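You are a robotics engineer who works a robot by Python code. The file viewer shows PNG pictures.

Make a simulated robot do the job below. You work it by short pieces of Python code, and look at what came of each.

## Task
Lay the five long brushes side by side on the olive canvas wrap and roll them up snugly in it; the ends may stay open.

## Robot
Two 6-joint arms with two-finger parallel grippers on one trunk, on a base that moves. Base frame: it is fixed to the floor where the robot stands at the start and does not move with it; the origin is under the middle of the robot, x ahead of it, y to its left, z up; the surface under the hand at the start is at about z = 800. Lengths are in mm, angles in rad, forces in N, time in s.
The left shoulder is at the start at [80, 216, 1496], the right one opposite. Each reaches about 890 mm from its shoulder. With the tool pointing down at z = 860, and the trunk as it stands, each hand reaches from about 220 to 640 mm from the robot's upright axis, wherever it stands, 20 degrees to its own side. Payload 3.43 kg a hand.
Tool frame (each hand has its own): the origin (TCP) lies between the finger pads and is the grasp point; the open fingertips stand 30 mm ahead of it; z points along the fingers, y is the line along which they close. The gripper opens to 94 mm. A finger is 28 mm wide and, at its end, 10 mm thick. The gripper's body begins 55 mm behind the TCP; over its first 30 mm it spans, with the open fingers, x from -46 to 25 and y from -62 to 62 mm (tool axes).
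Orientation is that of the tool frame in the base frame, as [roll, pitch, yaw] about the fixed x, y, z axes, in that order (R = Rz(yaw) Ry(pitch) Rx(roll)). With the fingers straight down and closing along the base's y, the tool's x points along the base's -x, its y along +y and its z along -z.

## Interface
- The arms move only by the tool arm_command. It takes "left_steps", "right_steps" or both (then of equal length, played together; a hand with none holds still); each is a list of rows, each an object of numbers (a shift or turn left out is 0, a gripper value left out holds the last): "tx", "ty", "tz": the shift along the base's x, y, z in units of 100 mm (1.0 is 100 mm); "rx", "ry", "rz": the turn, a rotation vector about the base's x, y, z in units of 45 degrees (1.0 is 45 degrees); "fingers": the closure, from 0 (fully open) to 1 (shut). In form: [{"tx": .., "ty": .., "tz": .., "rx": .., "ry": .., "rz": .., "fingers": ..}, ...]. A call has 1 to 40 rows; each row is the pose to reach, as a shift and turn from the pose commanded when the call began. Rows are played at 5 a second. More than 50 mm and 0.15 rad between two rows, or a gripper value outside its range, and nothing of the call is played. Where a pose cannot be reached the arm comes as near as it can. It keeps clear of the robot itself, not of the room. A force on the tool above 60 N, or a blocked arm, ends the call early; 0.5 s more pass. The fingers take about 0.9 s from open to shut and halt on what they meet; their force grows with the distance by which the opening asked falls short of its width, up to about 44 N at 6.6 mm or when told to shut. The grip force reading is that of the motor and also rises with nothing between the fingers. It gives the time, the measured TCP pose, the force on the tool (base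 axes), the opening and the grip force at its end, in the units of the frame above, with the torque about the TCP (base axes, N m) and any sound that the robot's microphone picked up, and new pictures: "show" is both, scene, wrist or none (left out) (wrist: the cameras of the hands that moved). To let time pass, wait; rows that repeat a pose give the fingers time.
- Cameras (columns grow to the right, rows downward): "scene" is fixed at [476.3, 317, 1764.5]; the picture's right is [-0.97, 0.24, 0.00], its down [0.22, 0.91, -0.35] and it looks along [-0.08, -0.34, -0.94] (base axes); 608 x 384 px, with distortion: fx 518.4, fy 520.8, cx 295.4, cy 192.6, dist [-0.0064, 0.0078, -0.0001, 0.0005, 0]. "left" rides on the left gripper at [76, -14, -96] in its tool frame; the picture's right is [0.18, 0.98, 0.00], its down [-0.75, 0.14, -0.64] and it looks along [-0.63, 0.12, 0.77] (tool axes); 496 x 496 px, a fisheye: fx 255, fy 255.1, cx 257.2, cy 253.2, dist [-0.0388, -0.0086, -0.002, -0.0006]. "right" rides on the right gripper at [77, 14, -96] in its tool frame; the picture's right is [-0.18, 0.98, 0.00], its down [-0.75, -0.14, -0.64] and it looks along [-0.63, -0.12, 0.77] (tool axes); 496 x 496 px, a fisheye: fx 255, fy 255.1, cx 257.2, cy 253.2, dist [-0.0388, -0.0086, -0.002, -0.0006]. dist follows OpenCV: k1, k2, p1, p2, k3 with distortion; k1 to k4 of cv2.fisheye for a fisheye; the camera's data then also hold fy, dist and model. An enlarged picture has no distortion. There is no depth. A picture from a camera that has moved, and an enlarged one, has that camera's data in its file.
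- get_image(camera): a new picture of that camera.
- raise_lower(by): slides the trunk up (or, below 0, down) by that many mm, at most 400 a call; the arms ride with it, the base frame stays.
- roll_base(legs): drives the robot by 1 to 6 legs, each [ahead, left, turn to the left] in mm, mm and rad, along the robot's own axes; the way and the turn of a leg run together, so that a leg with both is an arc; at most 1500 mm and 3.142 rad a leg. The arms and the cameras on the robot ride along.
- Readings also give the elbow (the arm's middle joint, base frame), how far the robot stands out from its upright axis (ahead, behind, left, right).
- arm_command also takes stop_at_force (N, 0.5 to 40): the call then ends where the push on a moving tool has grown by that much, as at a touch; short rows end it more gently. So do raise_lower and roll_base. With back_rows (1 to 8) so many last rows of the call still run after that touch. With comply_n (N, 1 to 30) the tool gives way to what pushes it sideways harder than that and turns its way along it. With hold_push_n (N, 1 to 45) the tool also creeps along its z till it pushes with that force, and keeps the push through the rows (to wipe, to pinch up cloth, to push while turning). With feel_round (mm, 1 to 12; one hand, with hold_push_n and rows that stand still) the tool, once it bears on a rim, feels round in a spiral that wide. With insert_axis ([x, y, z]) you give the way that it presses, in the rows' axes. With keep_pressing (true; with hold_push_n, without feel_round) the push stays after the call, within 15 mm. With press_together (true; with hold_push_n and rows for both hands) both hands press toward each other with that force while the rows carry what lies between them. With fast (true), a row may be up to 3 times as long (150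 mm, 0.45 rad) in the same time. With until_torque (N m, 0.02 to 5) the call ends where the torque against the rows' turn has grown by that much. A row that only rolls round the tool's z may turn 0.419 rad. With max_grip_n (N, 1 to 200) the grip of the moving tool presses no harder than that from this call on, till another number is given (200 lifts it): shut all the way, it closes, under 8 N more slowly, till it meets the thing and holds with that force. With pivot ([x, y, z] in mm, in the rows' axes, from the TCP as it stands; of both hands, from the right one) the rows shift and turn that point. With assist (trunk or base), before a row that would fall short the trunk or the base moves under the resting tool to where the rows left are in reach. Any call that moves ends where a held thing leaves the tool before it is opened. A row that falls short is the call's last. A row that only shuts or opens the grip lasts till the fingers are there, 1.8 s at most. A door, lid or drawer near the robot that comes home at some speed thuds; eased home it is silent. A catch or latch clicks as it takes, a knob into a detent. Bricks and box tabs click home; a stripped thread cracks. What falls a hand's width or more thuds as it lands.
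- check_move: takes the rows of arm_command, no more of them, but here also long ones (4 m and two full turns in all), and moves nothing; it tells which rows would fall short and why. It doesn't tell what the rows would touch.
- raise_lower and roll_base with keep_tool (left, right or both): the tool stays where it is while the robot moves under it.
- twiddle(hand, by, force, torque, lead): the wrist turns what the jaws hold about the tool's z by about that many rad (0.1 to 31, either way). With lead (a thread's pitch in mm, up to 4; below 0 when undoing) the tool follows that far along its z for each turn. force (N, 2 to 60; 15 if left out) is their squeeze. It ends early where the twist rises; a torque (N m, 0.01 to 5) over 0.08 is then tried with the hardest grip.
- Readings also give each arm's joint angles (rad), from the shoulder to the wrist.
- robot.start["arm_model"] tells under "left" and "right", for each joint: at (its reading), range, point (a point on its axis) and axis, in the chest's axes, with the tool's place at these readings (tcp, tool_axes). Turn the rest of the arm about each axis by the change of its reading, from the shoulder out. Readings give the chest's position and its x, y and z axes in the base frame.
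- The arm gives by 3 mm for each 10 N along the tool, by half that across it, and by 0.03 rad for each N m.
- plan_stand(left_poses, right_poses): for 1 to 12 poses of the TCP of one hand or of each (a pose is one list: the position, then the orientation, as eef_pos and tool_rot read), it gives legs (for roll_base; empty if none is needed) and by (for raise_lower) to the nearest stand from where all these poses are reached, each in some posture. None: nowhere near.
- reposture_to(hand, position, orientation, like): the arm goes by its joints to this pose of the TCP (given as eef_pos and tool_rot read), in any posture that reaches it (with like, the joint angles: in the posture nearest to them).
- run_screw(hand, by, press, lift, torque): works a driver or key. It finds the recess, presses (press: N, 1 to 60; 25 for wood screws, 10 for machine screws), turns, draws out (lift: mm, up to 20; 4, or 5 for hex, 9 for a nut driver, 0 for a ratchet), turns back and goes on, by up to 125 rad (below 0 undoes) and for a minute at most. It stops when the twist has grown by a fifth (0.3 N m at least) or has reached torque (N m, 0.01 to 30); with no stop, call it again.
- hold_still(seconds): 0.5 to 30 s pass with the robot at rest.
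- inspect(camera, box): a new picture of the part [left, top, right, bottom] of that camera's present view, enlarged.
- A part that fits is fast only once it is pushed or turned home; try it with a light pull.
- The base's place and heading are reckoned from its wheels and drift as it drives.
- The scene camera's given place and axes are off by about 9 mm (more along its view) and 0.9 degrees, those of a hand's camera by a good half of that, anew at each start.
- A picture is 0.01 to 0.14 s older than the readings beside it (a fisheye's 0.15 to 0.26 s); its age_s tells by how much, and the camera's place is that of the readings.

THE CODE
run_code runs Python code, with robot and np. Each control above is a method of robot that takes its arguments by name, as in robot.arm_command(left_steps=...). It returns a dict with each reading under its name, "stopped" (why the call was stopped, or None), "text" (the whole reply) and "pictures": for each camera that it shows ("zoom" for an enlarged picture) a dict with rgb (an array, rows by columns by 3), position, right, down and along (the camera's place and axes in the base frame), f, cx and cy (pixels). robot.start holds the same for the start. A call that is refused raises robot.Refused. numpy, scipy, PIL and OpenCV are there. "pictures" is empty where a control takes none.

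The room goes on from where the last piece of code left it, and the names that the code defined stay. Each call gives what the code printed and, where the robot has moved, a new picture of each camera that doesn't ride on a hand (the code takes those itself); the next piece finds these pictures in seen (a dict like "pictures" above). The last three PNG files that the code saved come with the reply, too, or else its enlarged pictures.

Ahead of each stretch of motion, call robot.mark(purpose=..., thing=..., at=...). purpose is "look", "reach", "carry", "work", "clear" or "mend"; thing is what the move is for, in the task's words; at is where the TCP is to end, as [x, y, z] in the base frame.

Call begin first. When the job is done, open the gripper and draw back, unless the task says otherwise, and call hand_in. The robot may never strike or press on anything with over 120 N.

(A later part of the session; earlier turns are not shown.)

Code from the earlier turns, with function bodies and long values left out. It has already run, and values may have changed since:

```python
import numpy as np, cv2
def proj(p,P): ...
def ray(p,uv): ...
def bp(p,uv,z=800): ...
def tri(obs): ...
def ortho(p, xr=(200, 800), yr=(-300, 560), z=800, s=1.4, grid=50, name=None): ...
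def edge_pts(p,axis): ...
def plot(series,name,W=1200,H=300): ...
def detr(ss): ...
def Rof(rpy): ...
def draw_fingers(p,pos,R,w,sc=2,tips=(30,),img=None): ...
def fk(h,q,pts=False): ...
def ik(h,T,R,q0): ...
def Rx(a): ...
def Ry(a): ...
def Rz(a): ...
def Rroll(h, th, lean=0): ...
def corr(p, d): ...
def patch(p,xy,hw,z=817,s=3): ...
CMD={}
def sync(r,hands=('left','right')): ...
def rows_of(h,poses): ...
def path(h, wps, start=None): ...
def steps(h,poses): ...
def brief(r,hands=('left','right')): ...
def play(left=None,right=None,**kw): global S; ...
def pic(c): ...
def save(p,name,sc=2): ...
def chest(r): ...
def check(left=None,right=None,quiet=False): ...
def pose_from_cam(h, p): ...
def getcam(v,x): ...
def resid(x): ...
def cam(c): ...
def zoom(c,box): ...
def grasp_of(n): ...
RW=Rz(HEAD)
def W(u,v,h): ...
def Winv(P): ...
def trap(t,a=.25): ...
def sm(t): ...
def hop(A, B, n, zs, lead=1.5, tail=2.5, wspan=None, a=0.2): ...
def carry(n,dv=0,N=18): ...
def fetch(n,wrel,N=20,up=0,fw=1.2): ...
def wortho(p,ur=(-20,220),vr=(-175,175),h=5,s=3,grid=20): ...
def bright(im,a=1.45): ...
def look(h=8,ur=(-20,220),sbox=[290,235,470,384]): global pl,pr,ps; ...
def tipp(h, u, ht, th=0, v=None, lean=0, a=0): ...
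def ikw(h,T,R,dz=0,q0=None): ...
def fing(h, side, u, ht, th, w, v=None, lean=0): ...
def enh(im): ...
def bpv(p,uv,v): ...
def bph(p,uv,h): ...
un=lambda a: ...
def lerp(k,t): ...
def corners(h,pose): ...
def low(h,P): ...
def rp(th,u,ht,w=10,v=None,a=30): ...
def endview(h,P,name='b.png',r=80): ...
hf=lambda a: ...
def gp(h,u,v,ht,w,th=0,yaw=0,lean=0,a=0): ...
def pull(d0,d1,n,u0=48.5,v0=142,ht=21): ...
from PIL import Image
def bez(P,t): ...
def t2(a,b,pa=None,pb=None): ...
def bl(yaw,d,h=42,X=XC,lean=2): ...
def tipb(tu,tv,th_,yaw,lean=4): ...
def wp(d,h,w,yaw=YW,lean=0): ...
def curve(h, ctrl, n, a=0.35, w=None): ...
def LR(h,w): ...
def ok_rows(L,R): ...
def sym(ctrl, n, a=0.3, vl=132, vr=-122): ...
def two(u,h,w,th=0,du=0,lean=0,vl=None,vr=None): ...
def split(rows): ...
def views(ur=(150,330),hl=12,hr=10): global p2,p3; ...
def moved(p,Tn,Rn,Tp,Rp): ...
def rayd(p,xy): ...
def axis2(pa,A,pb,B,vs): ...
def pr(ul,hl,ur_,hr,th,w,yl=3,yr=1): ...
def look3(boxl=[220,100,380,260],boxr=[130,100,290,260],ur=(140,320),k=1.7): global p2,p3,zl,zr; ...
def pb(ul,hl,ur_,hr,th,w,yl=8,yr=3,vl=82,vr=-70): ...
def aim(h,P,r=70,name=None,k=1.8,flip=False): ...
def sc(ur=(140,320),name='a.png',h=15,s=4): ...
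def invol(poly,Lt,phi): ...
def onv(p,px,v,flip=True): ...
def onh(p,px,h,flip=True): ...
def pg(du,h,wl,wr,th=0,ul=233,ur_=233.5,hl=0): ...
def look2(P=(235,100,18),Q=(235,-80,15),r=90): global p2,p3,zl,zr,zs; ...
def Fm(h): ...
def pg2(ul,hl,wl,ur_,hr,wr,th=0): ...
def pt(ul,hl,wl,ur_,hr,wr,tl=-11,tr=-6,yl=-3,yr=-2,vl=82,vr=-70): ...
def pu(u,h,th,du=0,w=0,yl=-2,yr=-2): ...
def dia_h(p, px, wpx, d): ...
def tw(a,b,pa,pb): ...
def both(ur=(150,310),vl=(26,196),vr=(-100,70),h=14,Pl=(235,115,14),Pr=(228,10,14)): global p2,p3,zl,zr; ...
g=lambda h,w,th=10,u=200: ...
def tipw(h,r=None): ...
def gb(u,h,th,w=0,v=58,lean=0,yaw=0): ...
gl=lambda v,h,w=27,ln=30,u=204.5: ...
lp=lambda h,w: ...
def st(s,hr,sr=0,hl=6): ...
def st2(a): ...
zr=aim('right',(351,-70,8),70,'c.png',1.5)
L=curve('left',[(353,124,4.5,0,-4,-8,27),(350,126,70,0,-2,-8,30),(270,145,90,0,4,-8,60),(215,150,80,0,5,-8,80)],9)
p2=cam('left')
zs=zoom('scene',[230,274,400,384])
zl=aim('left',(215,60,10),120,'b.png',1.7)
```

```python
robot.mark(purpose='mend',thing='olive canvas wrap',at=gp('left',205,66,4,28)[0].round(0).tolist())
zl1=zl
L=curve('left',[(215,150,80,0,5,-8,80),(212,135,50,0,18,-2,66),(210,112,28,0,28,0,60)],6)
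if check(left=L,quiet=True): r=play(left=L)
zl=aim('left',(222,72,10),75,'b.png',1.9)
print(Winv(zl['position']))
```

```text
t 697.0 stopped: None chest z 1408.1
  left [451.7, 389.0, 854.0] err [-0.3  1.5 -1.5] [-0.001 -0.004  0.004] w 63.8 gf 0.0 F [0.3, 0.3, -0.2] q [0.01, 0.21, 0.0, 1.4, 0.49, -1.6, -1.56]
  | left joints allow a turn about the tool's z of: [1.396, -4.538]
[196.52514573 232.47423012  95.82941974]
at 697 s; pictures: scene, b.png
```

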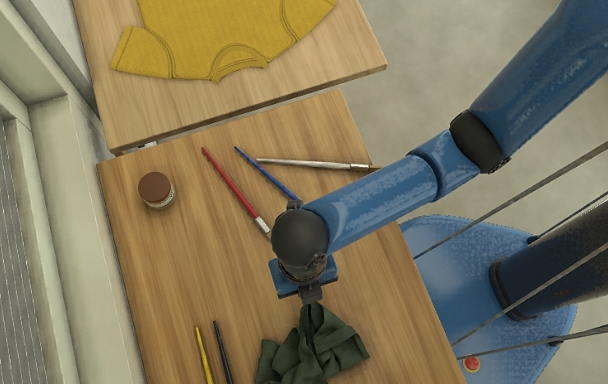

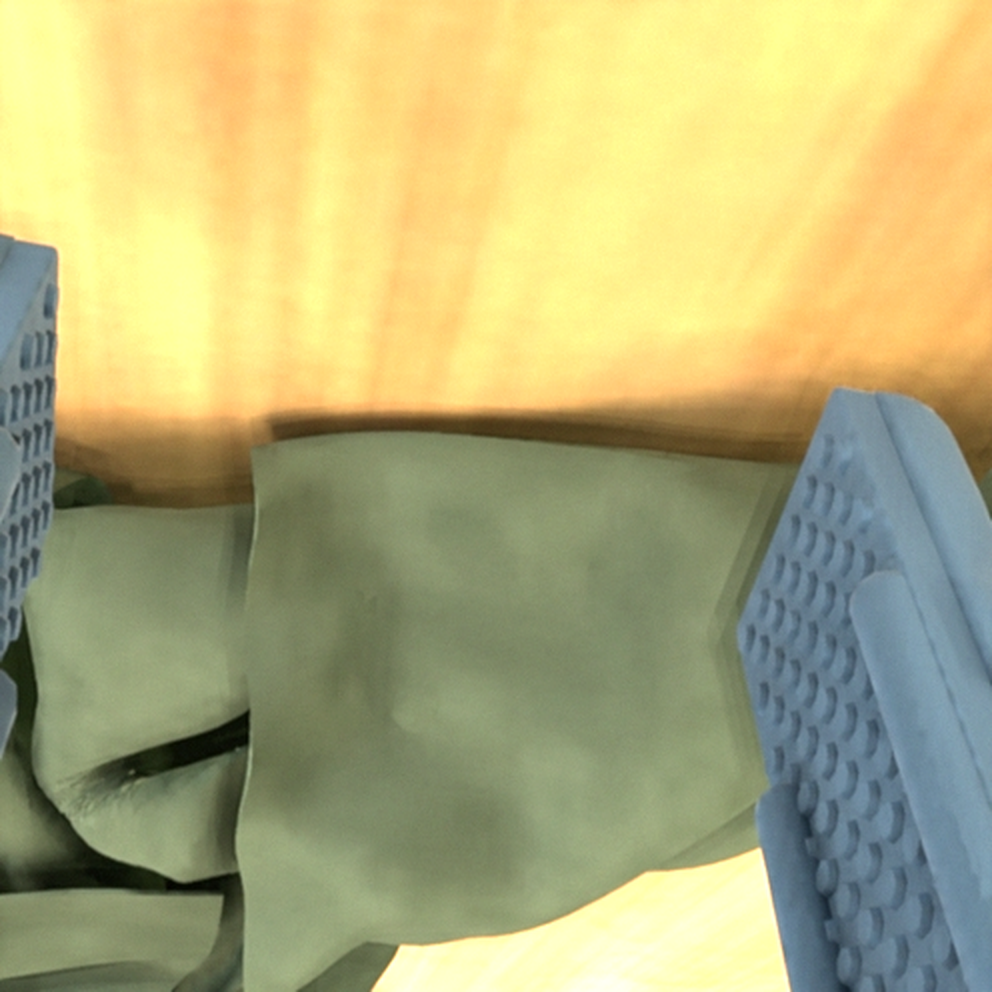

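```python
print('corner',tw(zl1,zl,(457,480),(253,451)))
print('under',tw(zl1,zl,(457,512),(250,505)))
print('nl corner',tw(zl1,zl,(457,698),(222,897)))
for h in (3,6,10): print(h,onh(zl,(253,451),h,False),onh(zl,(400,432),h,False),onh(zl,(600,450),h,False),onh(zl,(790,465),h,False),onh(zl,(250,505),h,False))
```

```text
Traceback (most recent call last):
  File "code242", line 1, in <module>
    print('corner',tw(zl1,zl,(457,480),(253,451)))
                   ~~^^^^^^^^^^^^^^^^^^^^^^^^^^^^
  File "code178", line 2, in tw
    X,res=t2(a,b,pa,pb); return Winv(X).round(1),round(float(res[0]),1)
          ~~^^^^^^^^^^^
  File "code78", line 4, in t2
    o=tri([(pa,(a[0]/2,a[1]/2)),(pb,(b[0]/2,b[1]/2))])
                ~^^^
KeyError: 0
at 697 s; pictures: none, as the robot has not moved
```

```python
print('corner',tw((457,480),(253,451),zl1,zl))
print('under',tw((457,512),(250,505),zl1,zl))
print('nl corner',tw((457,698),(222,897),zl1,zl))
for h in (3,6,10): print(h,onh(zl,(253,451),h,False),onh(zl,(400,432),h,False),onh(zl,(600,450),h,False),onh(zl,(790,465),h,False),onh(zl,(250,505),h,False))
```

```text
corner (array([191.3,  60.4,  -1.2]), 1.6)
under (array([191.8,  48. ,   0.1]), 1.5)
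nl corner (array([195. ,  11.7,  44.9]), 2.1)
3 [193.   67.5   3. ] [209.7  77.5   3. ] [232.9  80.9   3. ] [254.8  84.5   3. ] [193.3  53.3   3. ]
6 [193.1  72.8   6. ] [209.2  82.5   6. ] [231.7  85.8   6. ] [252.9  89.3   6. ] [193.4  59.1   6. ]
10 [193.2  79.9  10. ] [208.7  89.2  10. ] [230.1  92.3  10. ] [250.4  95.7  10. ] [193.6  66.8  10. ]
at 697 s; pictures: none, as the robot has not moved
```

```python
L=curve('left',[(210,112,28,0,28,0,60),(210,92,30,8,8,0,30),(209,76,24,14,0,0,26),(209,75,5,14,0,0,26)],7)
if check(left=L,quiet=True): r=play(left=L)
T,R,_=CMD['left']
r=play(left=[(T,R,w) for w in (26,26,26,0)],hold_push_n=5)
T,R,_=CMD['left']; CMD['left'][0]=T-np.array([0,0,1.5]); CMD['left'][2]=0
print(tipw('left'))
L=curve('left',[(209,75,1,14,0,0,0),(210,80,25,10,0,0,0),(216,100,55,-5,0,0,0)],5)
if check(left=L,quiet=True): r=play(left=L)
zl=aim('left',(215,80,35),110,'b.png',1.9)
zs=zoom('scene',[230,274,400,384]); Image.fromarray(bright(zs['rgb'],1.7)).resize((1216,768),Image.LANCZOS).save('c.png')
```

```text
t 698.9 stopped: None chest z 1408.1
  left [452.9, 337.6, 835.6] err [-1.9  1.1 -0.4] [-0.     0.001  0.001] w 26.0 gf 0.0 F [0.1, 0.0, 0.6] q [-0.33, 0.28, 0.0, 1.32, 0.0, -1.6, -1.0]
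  | left joints allow a turn about the tool's z of: [1.92, -4.014]
t 700.9 stopped: None chest z 1406.9
  left [454.9, 337.7, 831.6] err [ 0.1  1.2 -4.4] [-0.005 -0.004 -0.001] w 1.8 gf 31.3 F [0.8, -1.2, 4.5] q [-0.32, 0.28, 0.0, 1.31, 0.0, -1.58, -1.0]
  | left joints allow a turn about the tool's z of: [1.92, -4.014]
[209.3  76.1   0.6]
t 702.5 stopped: None chest z 1407.9
  left [459.4, 362.8, 885.7] err [-0.5  0.9 -0.3] [ 0.005  0.005 -0.001] w 1.8 gf 30.7 F [0.8, -0.3, 0.9] q [-0.27, 0.28, 0.0, 1.48, -0.0, -1.76, -1.39]
  | left joints allow a turn about the tool's z of: [1.571, -4.363]
at 702 s; pictures: scene, b.png, c.png
```

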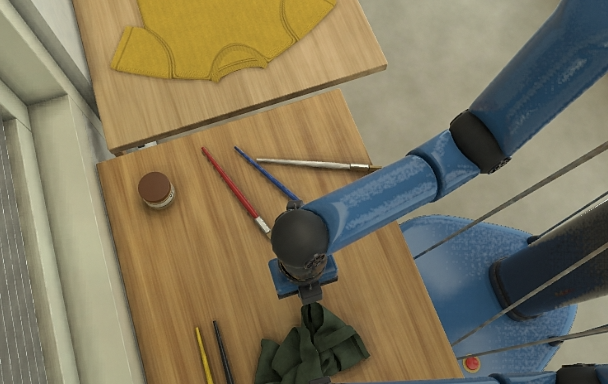

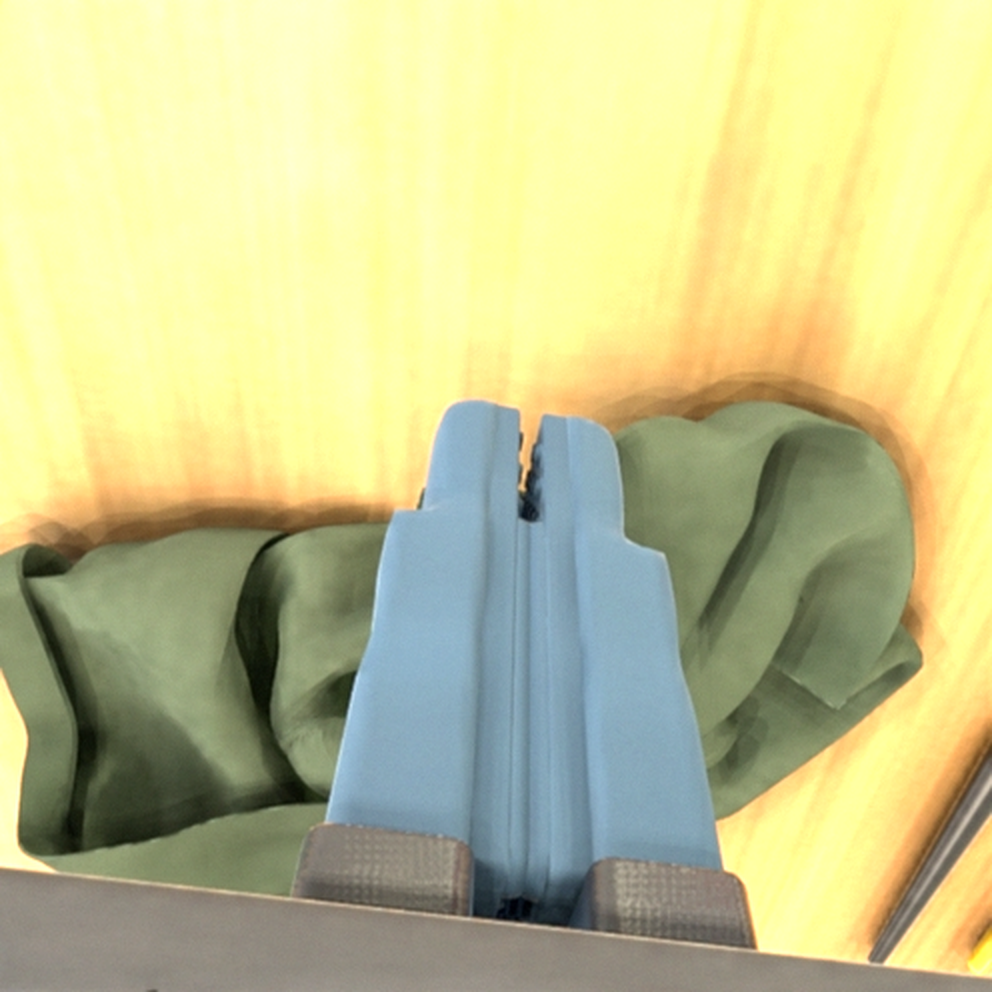

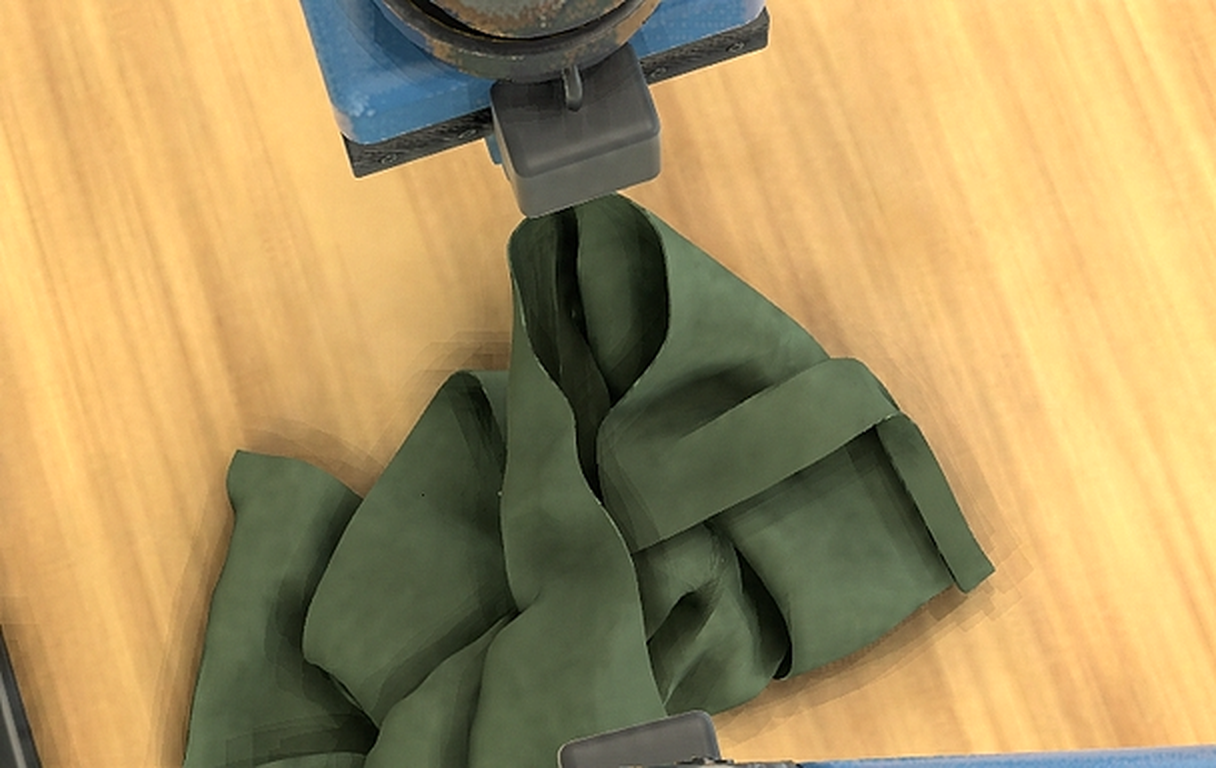

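```python
robot.mark(purpose='mend',thing='olive canvas wrap',at=gp('right',273,-17,4,24,yaw=-22)[0].round(0).tolist())
Rr=[gp('right',183,v,h,w,lean=8) for v,h,w in ((-74,68,0),(-66,60,0),(-64,58,24),(-64,58,24))]
Rr+=curve('right',[(183,-64,58,0,8,0,24),(200,-85,70,-6,5,0,24),(268,-40,55,-20,0,0,24),(273,-19,24,-22,0,0,24)],8)
L=curve('left',[(216,100,55,-5,0,0,0),(225,135,60,-25,0,0,0)],12)
if check(left=L,right=Rr): r=play(left=L,right=Rr)
p3=cam('right'); Image.fromarray(wortho(p3,ur=(210,330),vr=(-70,50),h=3,s=7,grid=10)).save('a.png')
zr=aim('right',(272,-15,4),80,'c.png',1.9); print(tipw('right'))
```

```text
check 12 [(4.0, 0.038), (23.9, 0.083)] every row is in reach
t 705.6 stopped: None chest z 1407.9
  left [465.7, 397.6, 888.9] err [-0.5  0.1 -2.1] [0.003 0.005 0.   ] w 1.8 gf 31.1 F [0.4, -0.5, 0.6] q [-0.19, 0.28, 0.0, 1.49, -0.0, -1.77, -1.82]
  right [525.2, 245.7, 854.3] err [-0.5 -1.8 -0.7] [ 0.006  0.005 -0.005] w 24.3 gf 0.1 F [0.1, 0.3, 0.7] q [-0.37, 0.52, 0.0, 1.0, 0.01, -1.52, -0.82]
  | left joints allow a turn about the tool's z of: [1.047, -4.712]
  | right joints allow a turn about the tool's z of: [3.84, -2.094]
[272.3 -20.6  23.3]
at 706 s; pictures: scene, a.png, c.png
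```

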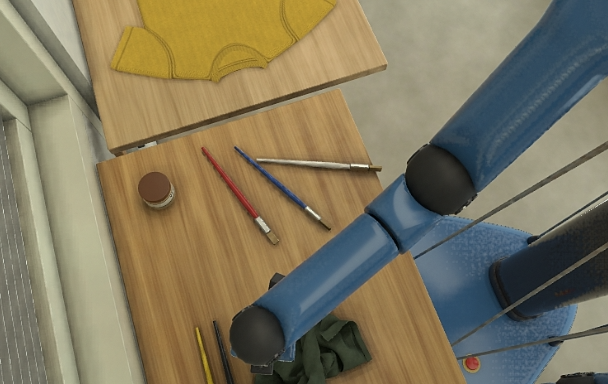

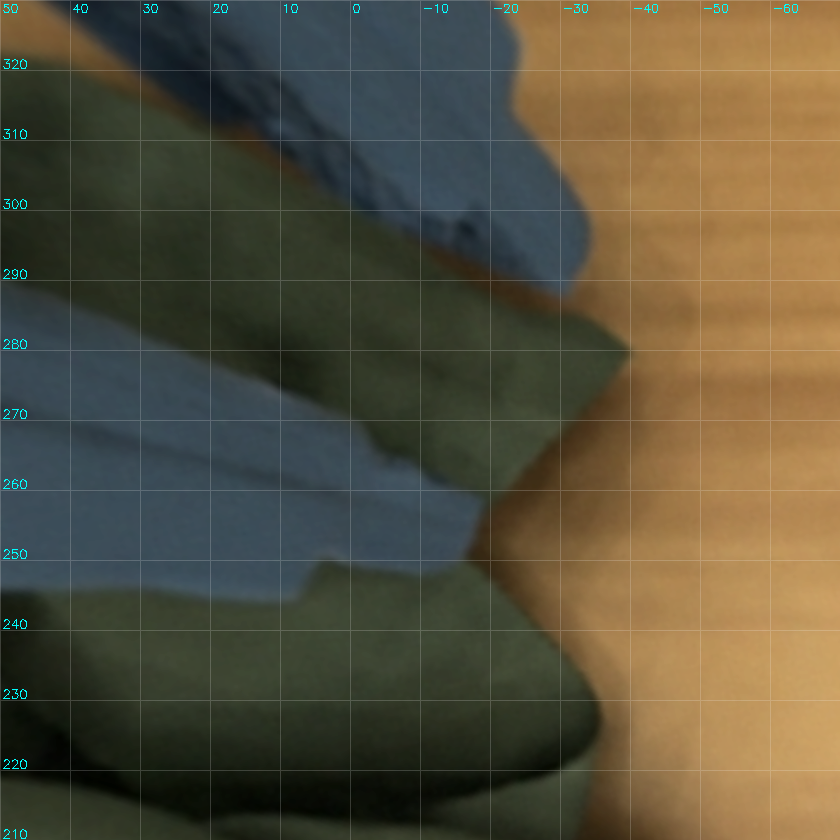

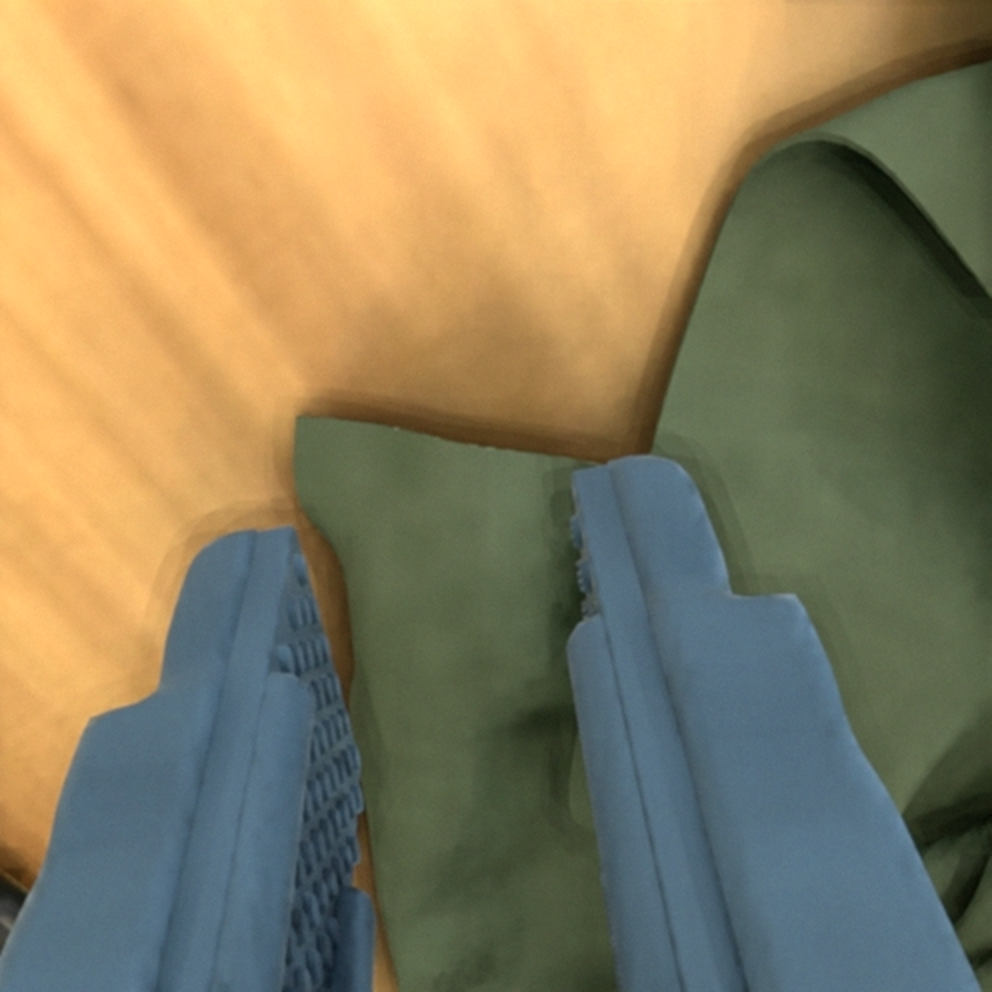

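```python
r=play(right=[gp('right',277,-19,h,21,yaw=-30) for h in (17,10,5)])
T,R,_=CMD['right']
r=play(right=[(T,R,w) for w in (21,21,21,0)],hold_push_n=5)
T,R,_=CMD['right']; CMD['right'][0]=T-np.array([0,0,1.5]); CMD['right'][2]=0
print(tipw('right'))
Rr=curve('right',[(277,-19,1,-30,0,0,0),(277,-22,30,-26,0,0,0),(268,-50,60,-12,0,0,0)],5)
if check(right=Rr,quiet=True): r=play(right=Rr)
zr=aim('right',(262,-20,30),120,'c.png',1.9)
zs=zoom('scene',[220,254,410,384]); Image.fromarray(bright(zs['rgb'],1.7)).resize((1216,768),Image.LANCZOS).save('a.png')
```

```text
t 706.7 stopped: None chest z 1407.9
  right [531.0, 246.4, 835.5] err [ 1.4 -1.4 -0.5] [ 0.006  0.003 -0.005] w 21.1 gf 0.0 F [0.8, -0.8, 0.2] q [-0.36, 0.56, 0.0, 0.87, 0.01, -1.44, -0.68]
  | right joints allow a turn about the tool's z of: [3.665, -2.269]
t 709.2 stopped: None chest z 1407.9
  right [530.5, 247.6, 831.8] err [ 0.9 -0.2 -4.2] [ 0.005  0.001 -0.005] w 2.0 gf 43.7 F [-0.9, 0.8, 5.1] q [-0.36, 0.57, 0.0, 0.85, 0.0, -1.42, -0.68]
  | right joints allow a turn about the tool's z of: [3.665, -2.269]
[277.8 -19.1   0.8]
t 710.5 stopped: None chest z 1407.9
  right [523.8, 215.5, 888.8] err [ 0.8 -0.7 -2.2] [0.003 0.002 0.003] w 2.0 gf 44.1 F [1.1, 0.1, -1.0] q [-0.31, 0.46, 0.0, 1.2, 0.0, -1.67, -1.05]
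  | right joints allow a turn about the tool's z of: [4.014, -1.92]
at 711 s; pictures: scene, c.png, a.png
```

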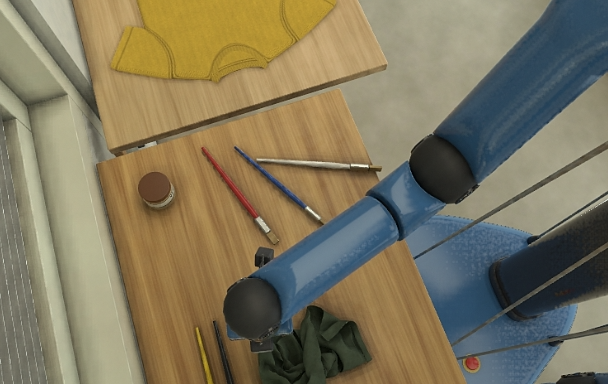

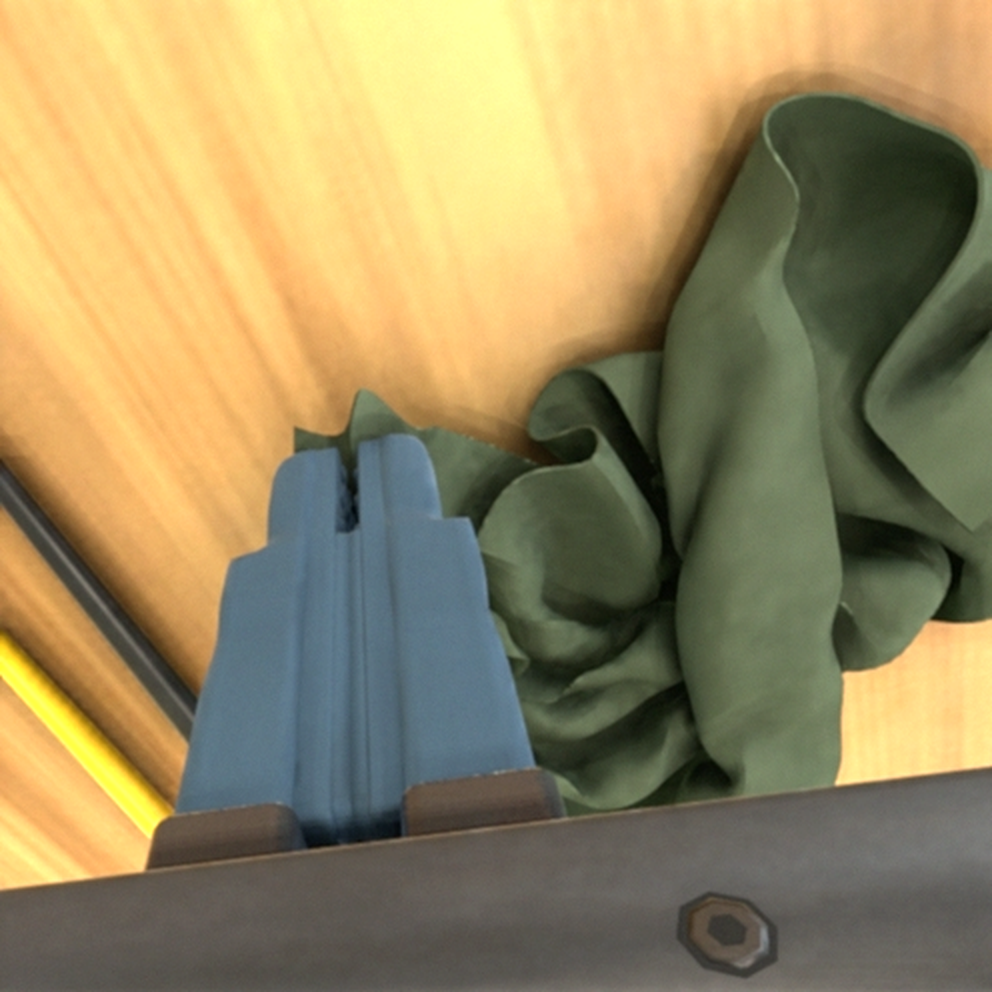

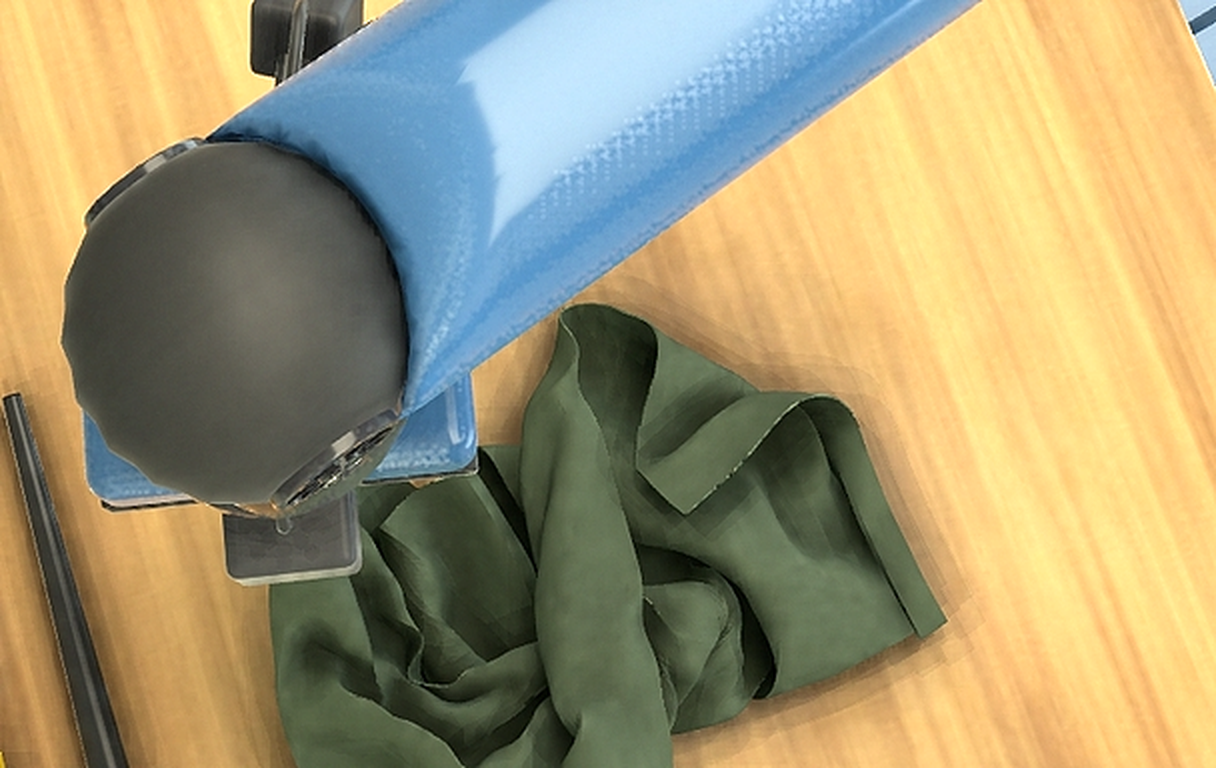

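```python
robot.mark(purpose='mend',thing='olive canvas wrap',at=gp('right',200,-115,350,0)[0].round(0).tolist())
L=curve('left',[(225,135,60,-25,0,0,0),(222,130,100,-35,0,-5,0),(215,122,125,-45,0,-10,0)],7)
Rr=curve('right',[(268,-50,60,-12,0,0,0),(245,-80,100,-5,0,-8,0),(215,-105,125,0,0,-15,0)],7)
def gq(h,u,v,ht,w,th=0,yaw=0,lean=0):
    # yaw about the tool's own axis first, then tilt about the table's v axis
    R=RW@Ry(th)@Rz(yaw)@Rroll(h,0,lean)
    return W(u,v,ht)-R[:,2]*30,R,w
def cq(h,ctrl,n,a=0.35):
    out=[]
    for i in range(1,n+1):
        t=i/n; s=a*t+(1-a)*(3*t*t-2*t**3)
        u,v,hh,y,l,th,ww=bez(ctrl,s); out.append(gq(h,u,v,hh,ww,th=th,yaw=y,lean=l))
    return out
L=cq('left',[(225,135,60,-25,0,0,0),(222,130,100,-35,0,-8,0),(215,122,125,-45,0,-15,0)],7)
if check(left=L,right=Rr): r=play(left=L,right=Rr)
r=robot.raise_lower(by=230); S=r; sync(S); brief(S); print(tipw('left'),tipw('right'))
p2=cam('left'); p3=cam('right')
Image.fromarray(bright(p2['rgb'],1.3)).resize((992,992),Image.LANCZOS).save('b.png'); Image.fromarray(bright(p3['rgb'],1.5)).resize((992,992),Image.LANCZOS).save('c.png')
```

```text
check 7 [(12.9, 0.082), (19.6, 0.063)] every row is in reach
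t 712.4 stopped: None chest z 1407.9
  left [449.2, 382.8, 955.1] err [-0.3 -0.4  0.1] [ 0.006 -0.005  0.004] w 1.8 gf 30.9 F [0.8, 0.4, 0.2] q [-0.26, 0.13, 0.0, 1.88, -0.08, -1.75, -2.12]
  right [466.5, 156.9, 954.8] err [-0.   0.1 -0.2] [-0.003  0.003 -0.   ] w 2.0 gf 43.9 F [0.4, 0.2, 0.1] q [-0.27, 0.14, 0.0, 1.86, -0.07, -1.75, -1.32]
  | left joints allow a turn about the tool's z of: [0.873, -5.061]
  | right joints allow a turn about the tool's z of: [4.189, -1.571]
t 714.4 stopped: None chest z 1527.4
  left [449.0, 383.2, 1074.1] err [0. 0. 0.] [0. 0. 0.] w 1.8 gf 31.1 F [0.8, 0.5, 0.1] q [-0.26, 0.13, 0.0, 1.87, -0.08, -1.74, -2.11]
  right [466.1, 156.5, 1075.1] err [0. 0. 0.] [0. 0. 0.] w 2.0 gf 44.1 F [0.0, -0.1, -0.1] q [-0.27, 0.14, 0.0, 1.86, -0.07, -1.75, -1.32]
  | right hand out of reach, approached as far as the arm can: row 1
[214.6 122.2 244.2] [ 214.4 -105.4  245.1]
at 715 s; pictures: scene, b.png, c.png
```

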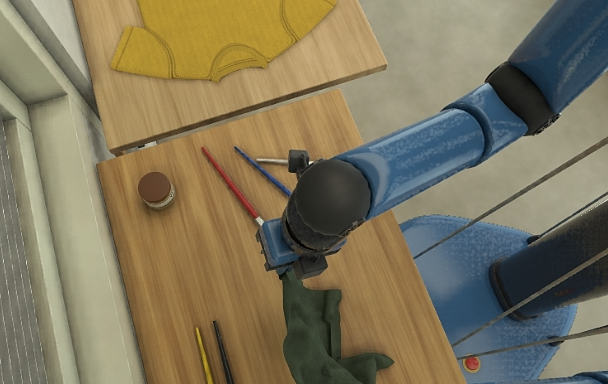

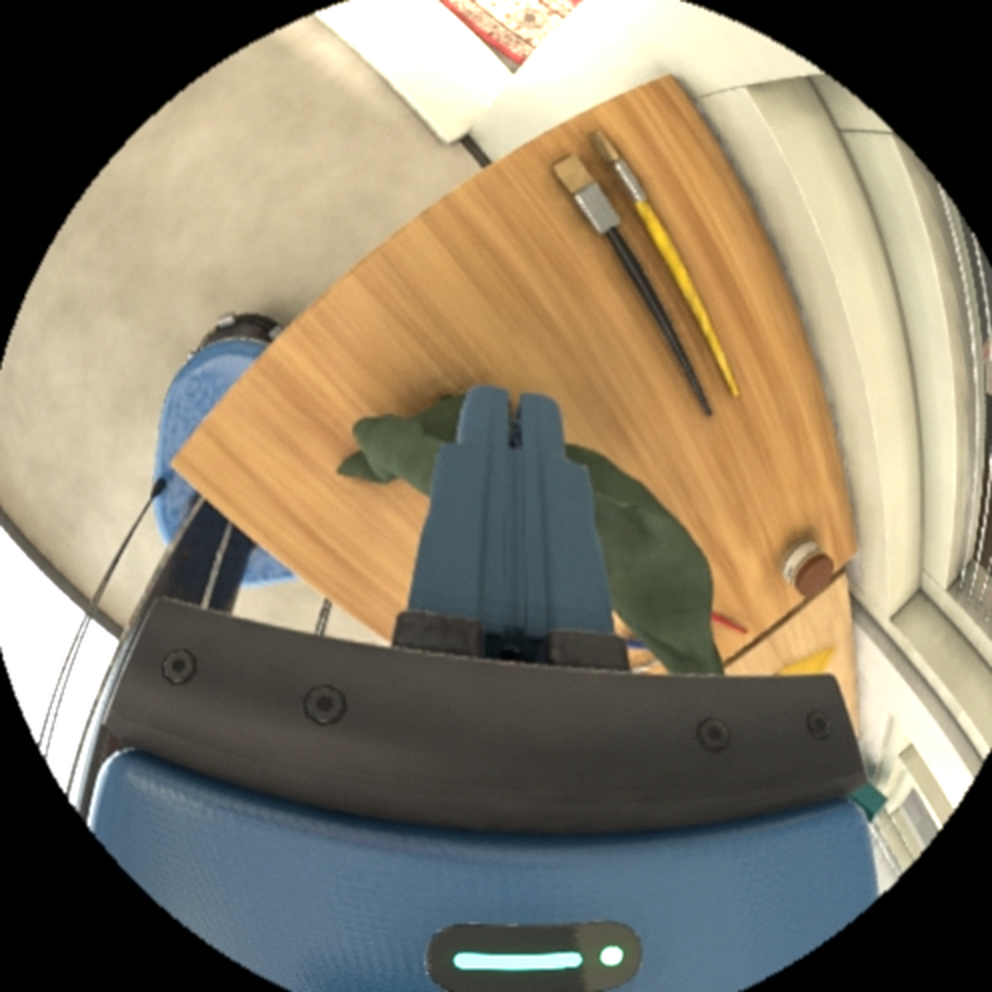

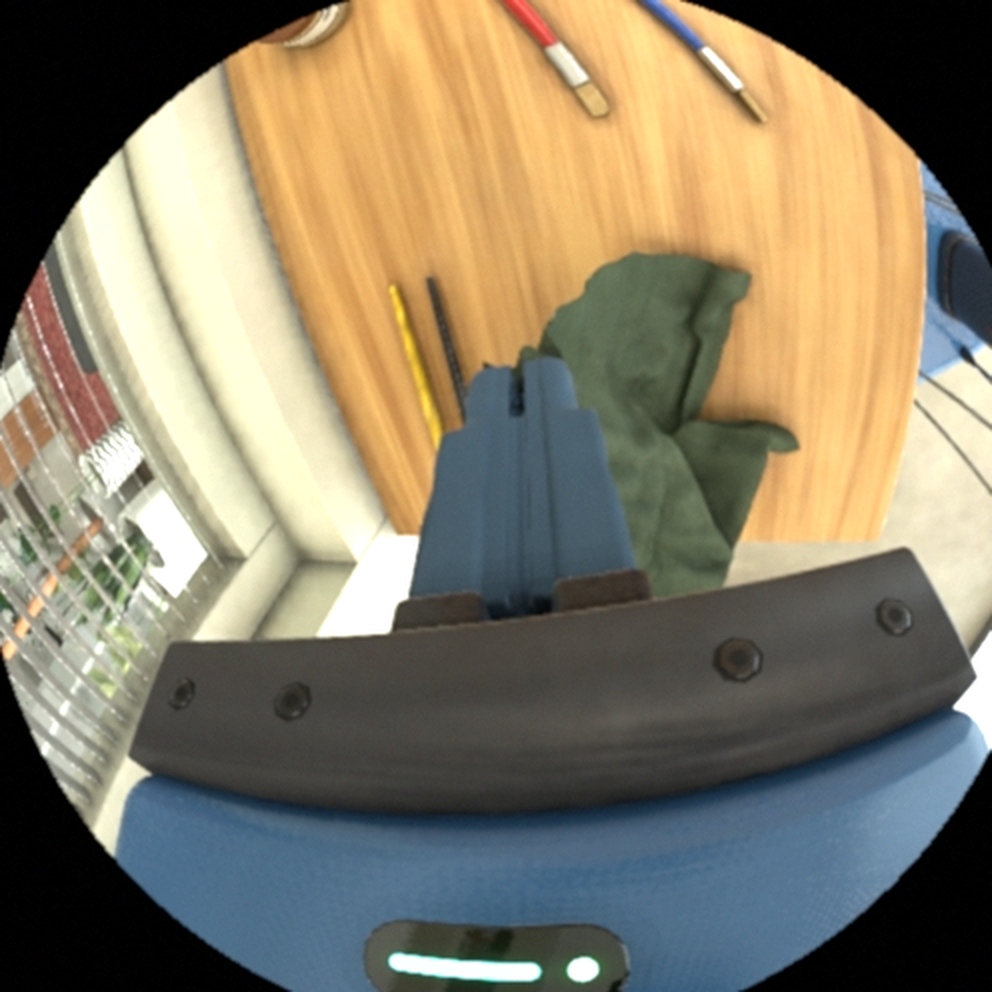

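```python
def pq(u,h,th,vl=122,vr=-118,yl=-50,w=0): return gq('left',u,vl,h,w,th=th,yaw=yl),gq('right',u,vr,h,w,th=th)
L=cq('left',[(215,122,245,-45,0,-15,0),(205,122,320,-48,0,-35,0),(180,122,375,-50,0,-50,0)],8)
Rr=cq('right',[(215,-105,245,0,0,-15,0),(205,-114,320,0,0,-35,0),(180,-118,375,0,0,-50,0)],8)
ok=check(left=L,right=Rr)
for u,h,th in ((100,360,-50),(60,350,-45),(40,340,-45),(40,340,-35),(40,340,-60),(20,330,-45),(20,300,-40)):
    a,b=pq(u,h,th); t=robot.check_move(left_steps=rows_of('left',[a]),right_steps=rows_of('right',[b]))['text']; print(u,h,th,t[:260])
if ok: r=play(left=L,right=Rr)
p2=cam('left'); p3=cam('right')
Image.fromarray(bright(p2['rgb'],1.3)).resize((992,992),Image.LANCZOS).save('b.png'); Image.fromarray(bright(p3['rgb'],1.5)).resize((992,992),Image.LANCZOS).save('c.png')
```

```text
check 8 [(21.7, 0.103), (21.8, 0.102)] every row is in reach
100 360 -50 every row is in reach
60 350 -45 left hand would fall short: row 1 (row 1: joint 3 at its end (1 is at the shoulder); short by 14.0 mm and 0.035 rad; no clear posture reaches the last pose from here; it does with the base 0.0 mm ahead and 100.0 to the left; it does with the tool turned by [0.
40 340 -45 left hand would fall short: row 1 (row 1: joint 3 at its end (1 is at the shoulder); short by 15.0 mm and 0.035 rad; no clear posture reaches the last pose from here; it does with the base -71.0 mm ahead and 71.0 to the left; it does with the tool turned by [0
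40 340 -35 left hand would fall short: row 1 (row 1: joint 3 at its end (1 is at the shoulder); short by 20.0 mm and 0.035 rad; no clear posture reaches the last pose from here; it does with the base 0.0 mm ahead and 100.0 to the left; it does with the tool turned by [0.
40 340 -60 every row is in reach
20 330 -45 left hand would fall short: row 1 (row 1: joint 3 at its end (1 is at the shoulder); short by 12.0 mm and 0.017 rad; no clear posture reaches the last pose from here; it does with the base -71.0 mm ahead and 71.0 to the left; it does with the tool turned by [0
20 300 -40 every row is in reach
t 716.9 stopped: None chest z 1527.4
  left [400.9, 379.3, 1197.9] err [ 1.5 -0.1  2.6] [-0.002  0.003 -0.003] w 1.8 gf 30.7 F [0.1, -0.3, -0.4] q [-0.41, -0.18, 0.0, 2.41, -0.31, -1.41, -2.12]
  right [416.6, 139.2, 1194.2] err [-0.8 -0.9 -1.1] [-0.     0.     0.003] w 2.0 gf 43.9 F [-0.1, -0.5, -0.1] q [-0.4, -0.2, 0.0, 2.42, -0.3, -1.39, -1.25]
  | left joints allow a turn about the tool's z of: [0.873, -5.061]
  | right joints allow a turn about the tool's z of: [4.189, -1.745]
at 717 s; pictures: scene, b.png, c.png
```

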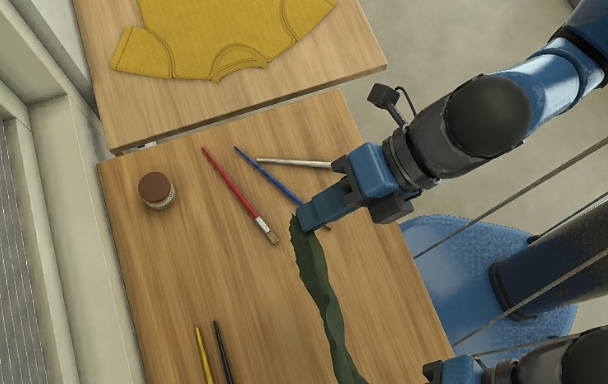

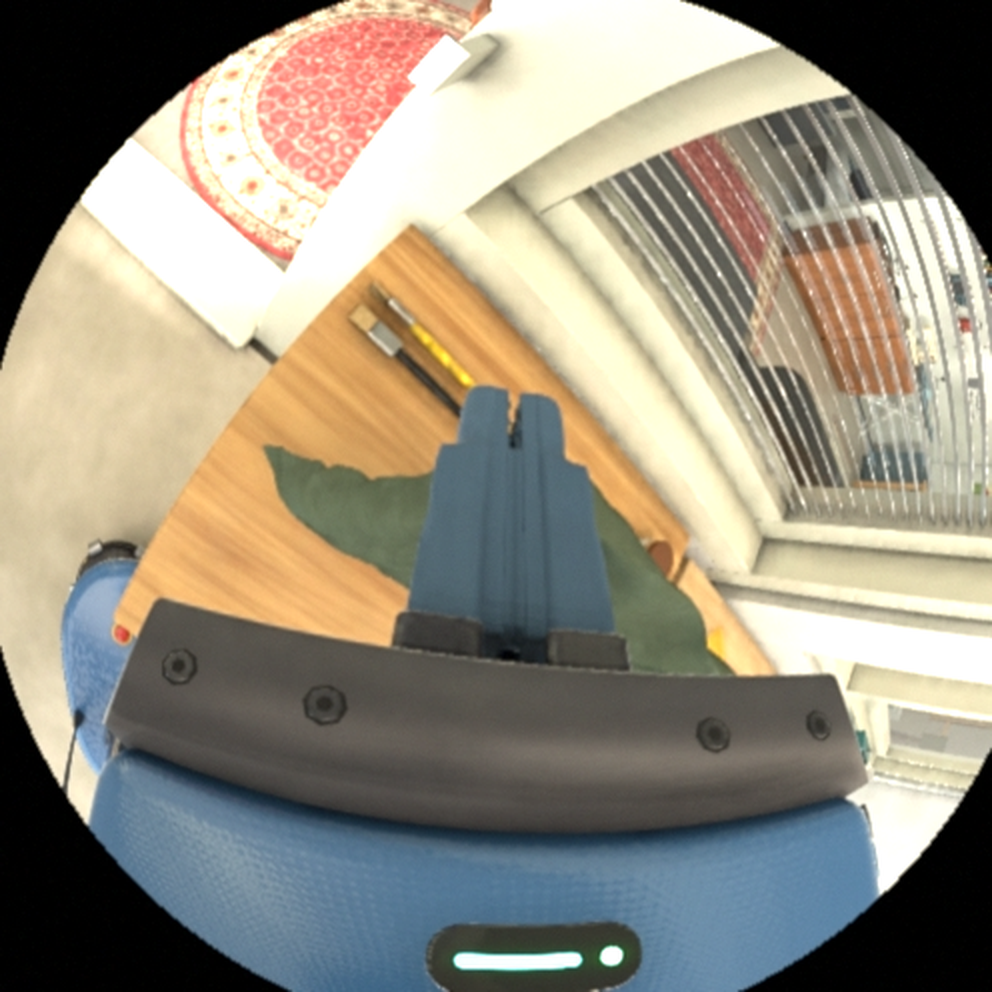

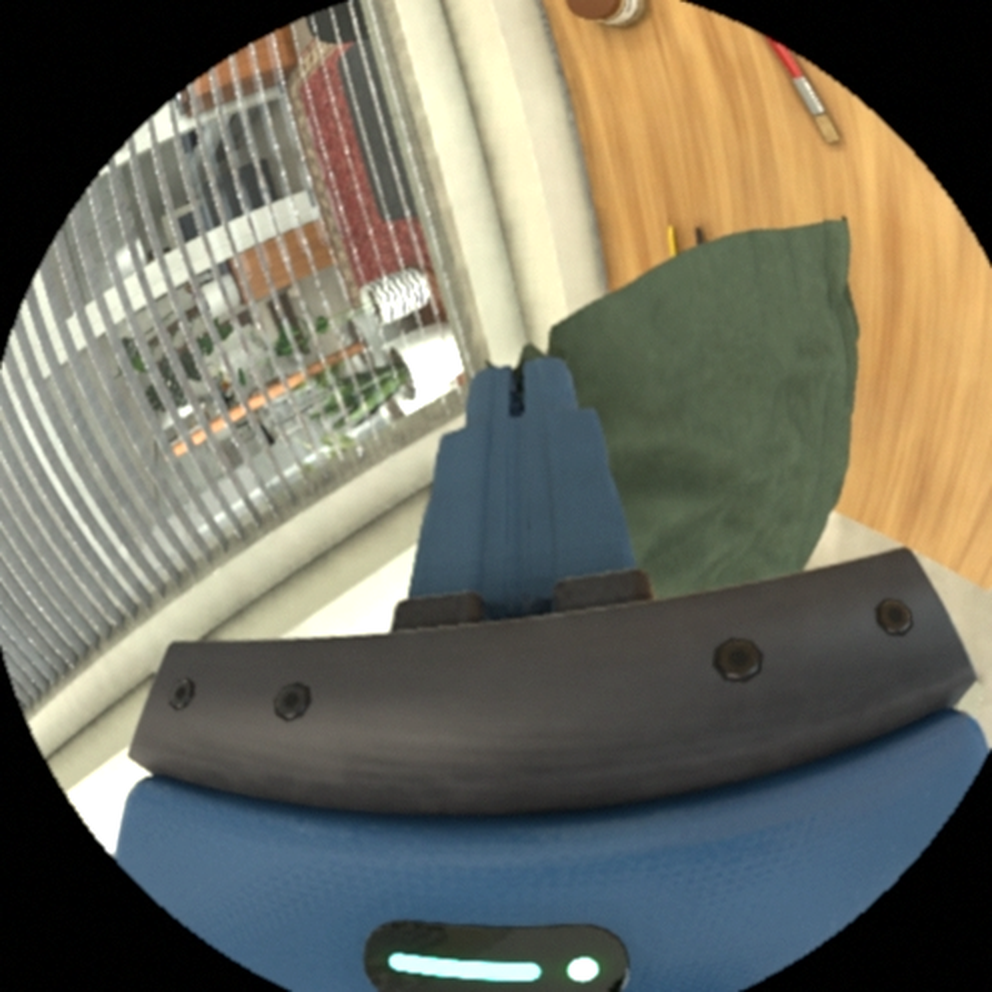

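```python
def onu(p,px,u):
    w=RW.T@ray(p,(px[0]/2,px[1]/2)); c=Winv(p['position']); return (c+w*(u-c[0])/w[0]).round(1)
for u in (165,180,195): print(u,onu(p3,(846,218),u),onu(p2,(263,446),u))
print(tipw('left'),tipw('right'))
def pathq(ctrl,n,a=0.35,**k):
    out=[]
    for i in range(1,n+1):
        t=i/n; s=a*t+(1-a)*(3*t*t-2*t**3); u,h,th=bez(ctrl,s); out.append(pq(u,h,th,**k))
    return split(out)
L,Rr=pathq([(180,375,-50),(90,368,-60),(15,350,-64),(15,340,-62)],10)
check(left=L,right=Rr)
```

```text
165 [ 165.  -143.4  127.6] [165.  154.8 171.8]
180 [ 180.  -136.4   69.8] [180.  146.8  60.5]
195 [ 195.  -129.4   12.1] [195.  138.8 -50.9]
[181.4 121.7 377.5] [ 179.1 -118.8  373.9]
check 10 [(29.0, 0.043), (29.0, 0.043)] left hand would fall short: row 7, 8, 9, 10 (row 7: the arm would meet the robot's body; short by 12.0 mm and 0.0 rad; no clear posture reaches the last pose from here; it does with the base -71.0 mm ahead and 71.0 to the left; it does with the tool turned by [-0.087, -0.175, -0.175] rad about the base axes; with assist the robot looks for a place from which the rows are in reach)
right hand would fall short: row 7, 8, 9, 10 (row 7: the arm would meet the robot's body; short by 8.0 mm and 0.0 rad; no clear posture reaches the last pose from here; it does with the base -71.0 mm ahead and 71.0 to the left; it does with the tool turned by [0.122, 0.017, 0.227] rad about the base axes; with assist the robot looks for a place from which the rows are in reach)
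at 719 s; pictures: scene
```

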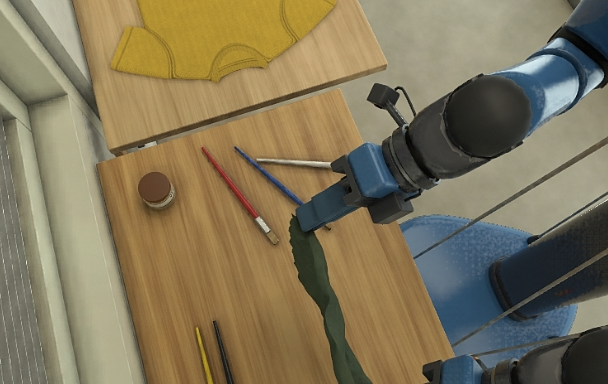

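```python
robot.mark(purpose='mend',thing='olive canvas wrap',at=gp('right',325,-118,10,0)[0].round(0).tolist())
L,Rr=pathq([(180,375,-50),(100,366,-58),(38,348,-60),(36,336,-58)],10)
L2,R2=pathq([(36,336,-58),(40,322,-56),(95,265,-42),(190,172,-22)],14,a=0.6)
ok=check(left=L+L2,right=Rr+R2)
if ok:
    r=play(left=L+L2,right=Rr+R2)
    r=robot.raise_lower(by=-110,keep_tool='both'); S=r; sync(S); brief(S); print(tipw('left'),tipw('right'))
p2=cam('left'); p3=cam('right')
Image.fromarray(np.hstack([wortho(p2,ur=(-30,220),vr=(0,190),h=2,s=3.6,grid=20),wortho(p3,ur=(-30,220),vr=(-190,0),h=2,s=3.6,grid=20)])).save('a.png')
```

```text
check 24 [(25.2, 0.067), (25.2, 0.067)] every row is in reach
t 724.6 stopped: None chest z 1528.8
  left [421.5, 380.8, 1000.9] err [ 0.4 -0.3  0.1] [ 0.003  0.    -0.001] w 1.8 gf 30.8 F [0.7, 0.7, -0.1] q [-0.3, -0.05, 0.0, 1.82, -0.12, -1.4, -2.15]
  right [441.0, 140.0, 999.2] err [ 1.9 -1.7 -1.6] [ 0.005 -0.     0.001] w 2.0 gf 43.5 F [-0.6, 0.7, 0.8] q [-0.27, -0.06, 0.0, 1.83, -0.1, -1.39, -1.3]
  | left joints allow a turn about the tool's z of: [0.873, -5.061]
  | right joints allow a turn about the tool's z of: [4.189, -1.571]
t 726.8 stopped: None chest z 1420.1
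  left [421.2, 380.3, 1001.6] err [0. 0. 0.] [0. 0. 0.] w 1.8 gf 31.3 F [0.2, 0.2, -0.3] q [-0.3, 0.03, 0.0, 2.09, -0.11, -1.74, -2.19]
  right [440.2, 140.0, 1000.1] err [0. 0. 0.] [0. 0. 0.] w 2.0 gf 44.0 F [0.2, 0.1, 0.4] q [-0.27, 0.02, 0.0, 2.09, -0.1, -1.73, -1.33]
[190.  121.3 172.8] [ 191.  -119.7  171.3]
at 727 s; pictures: scene, a.png
```

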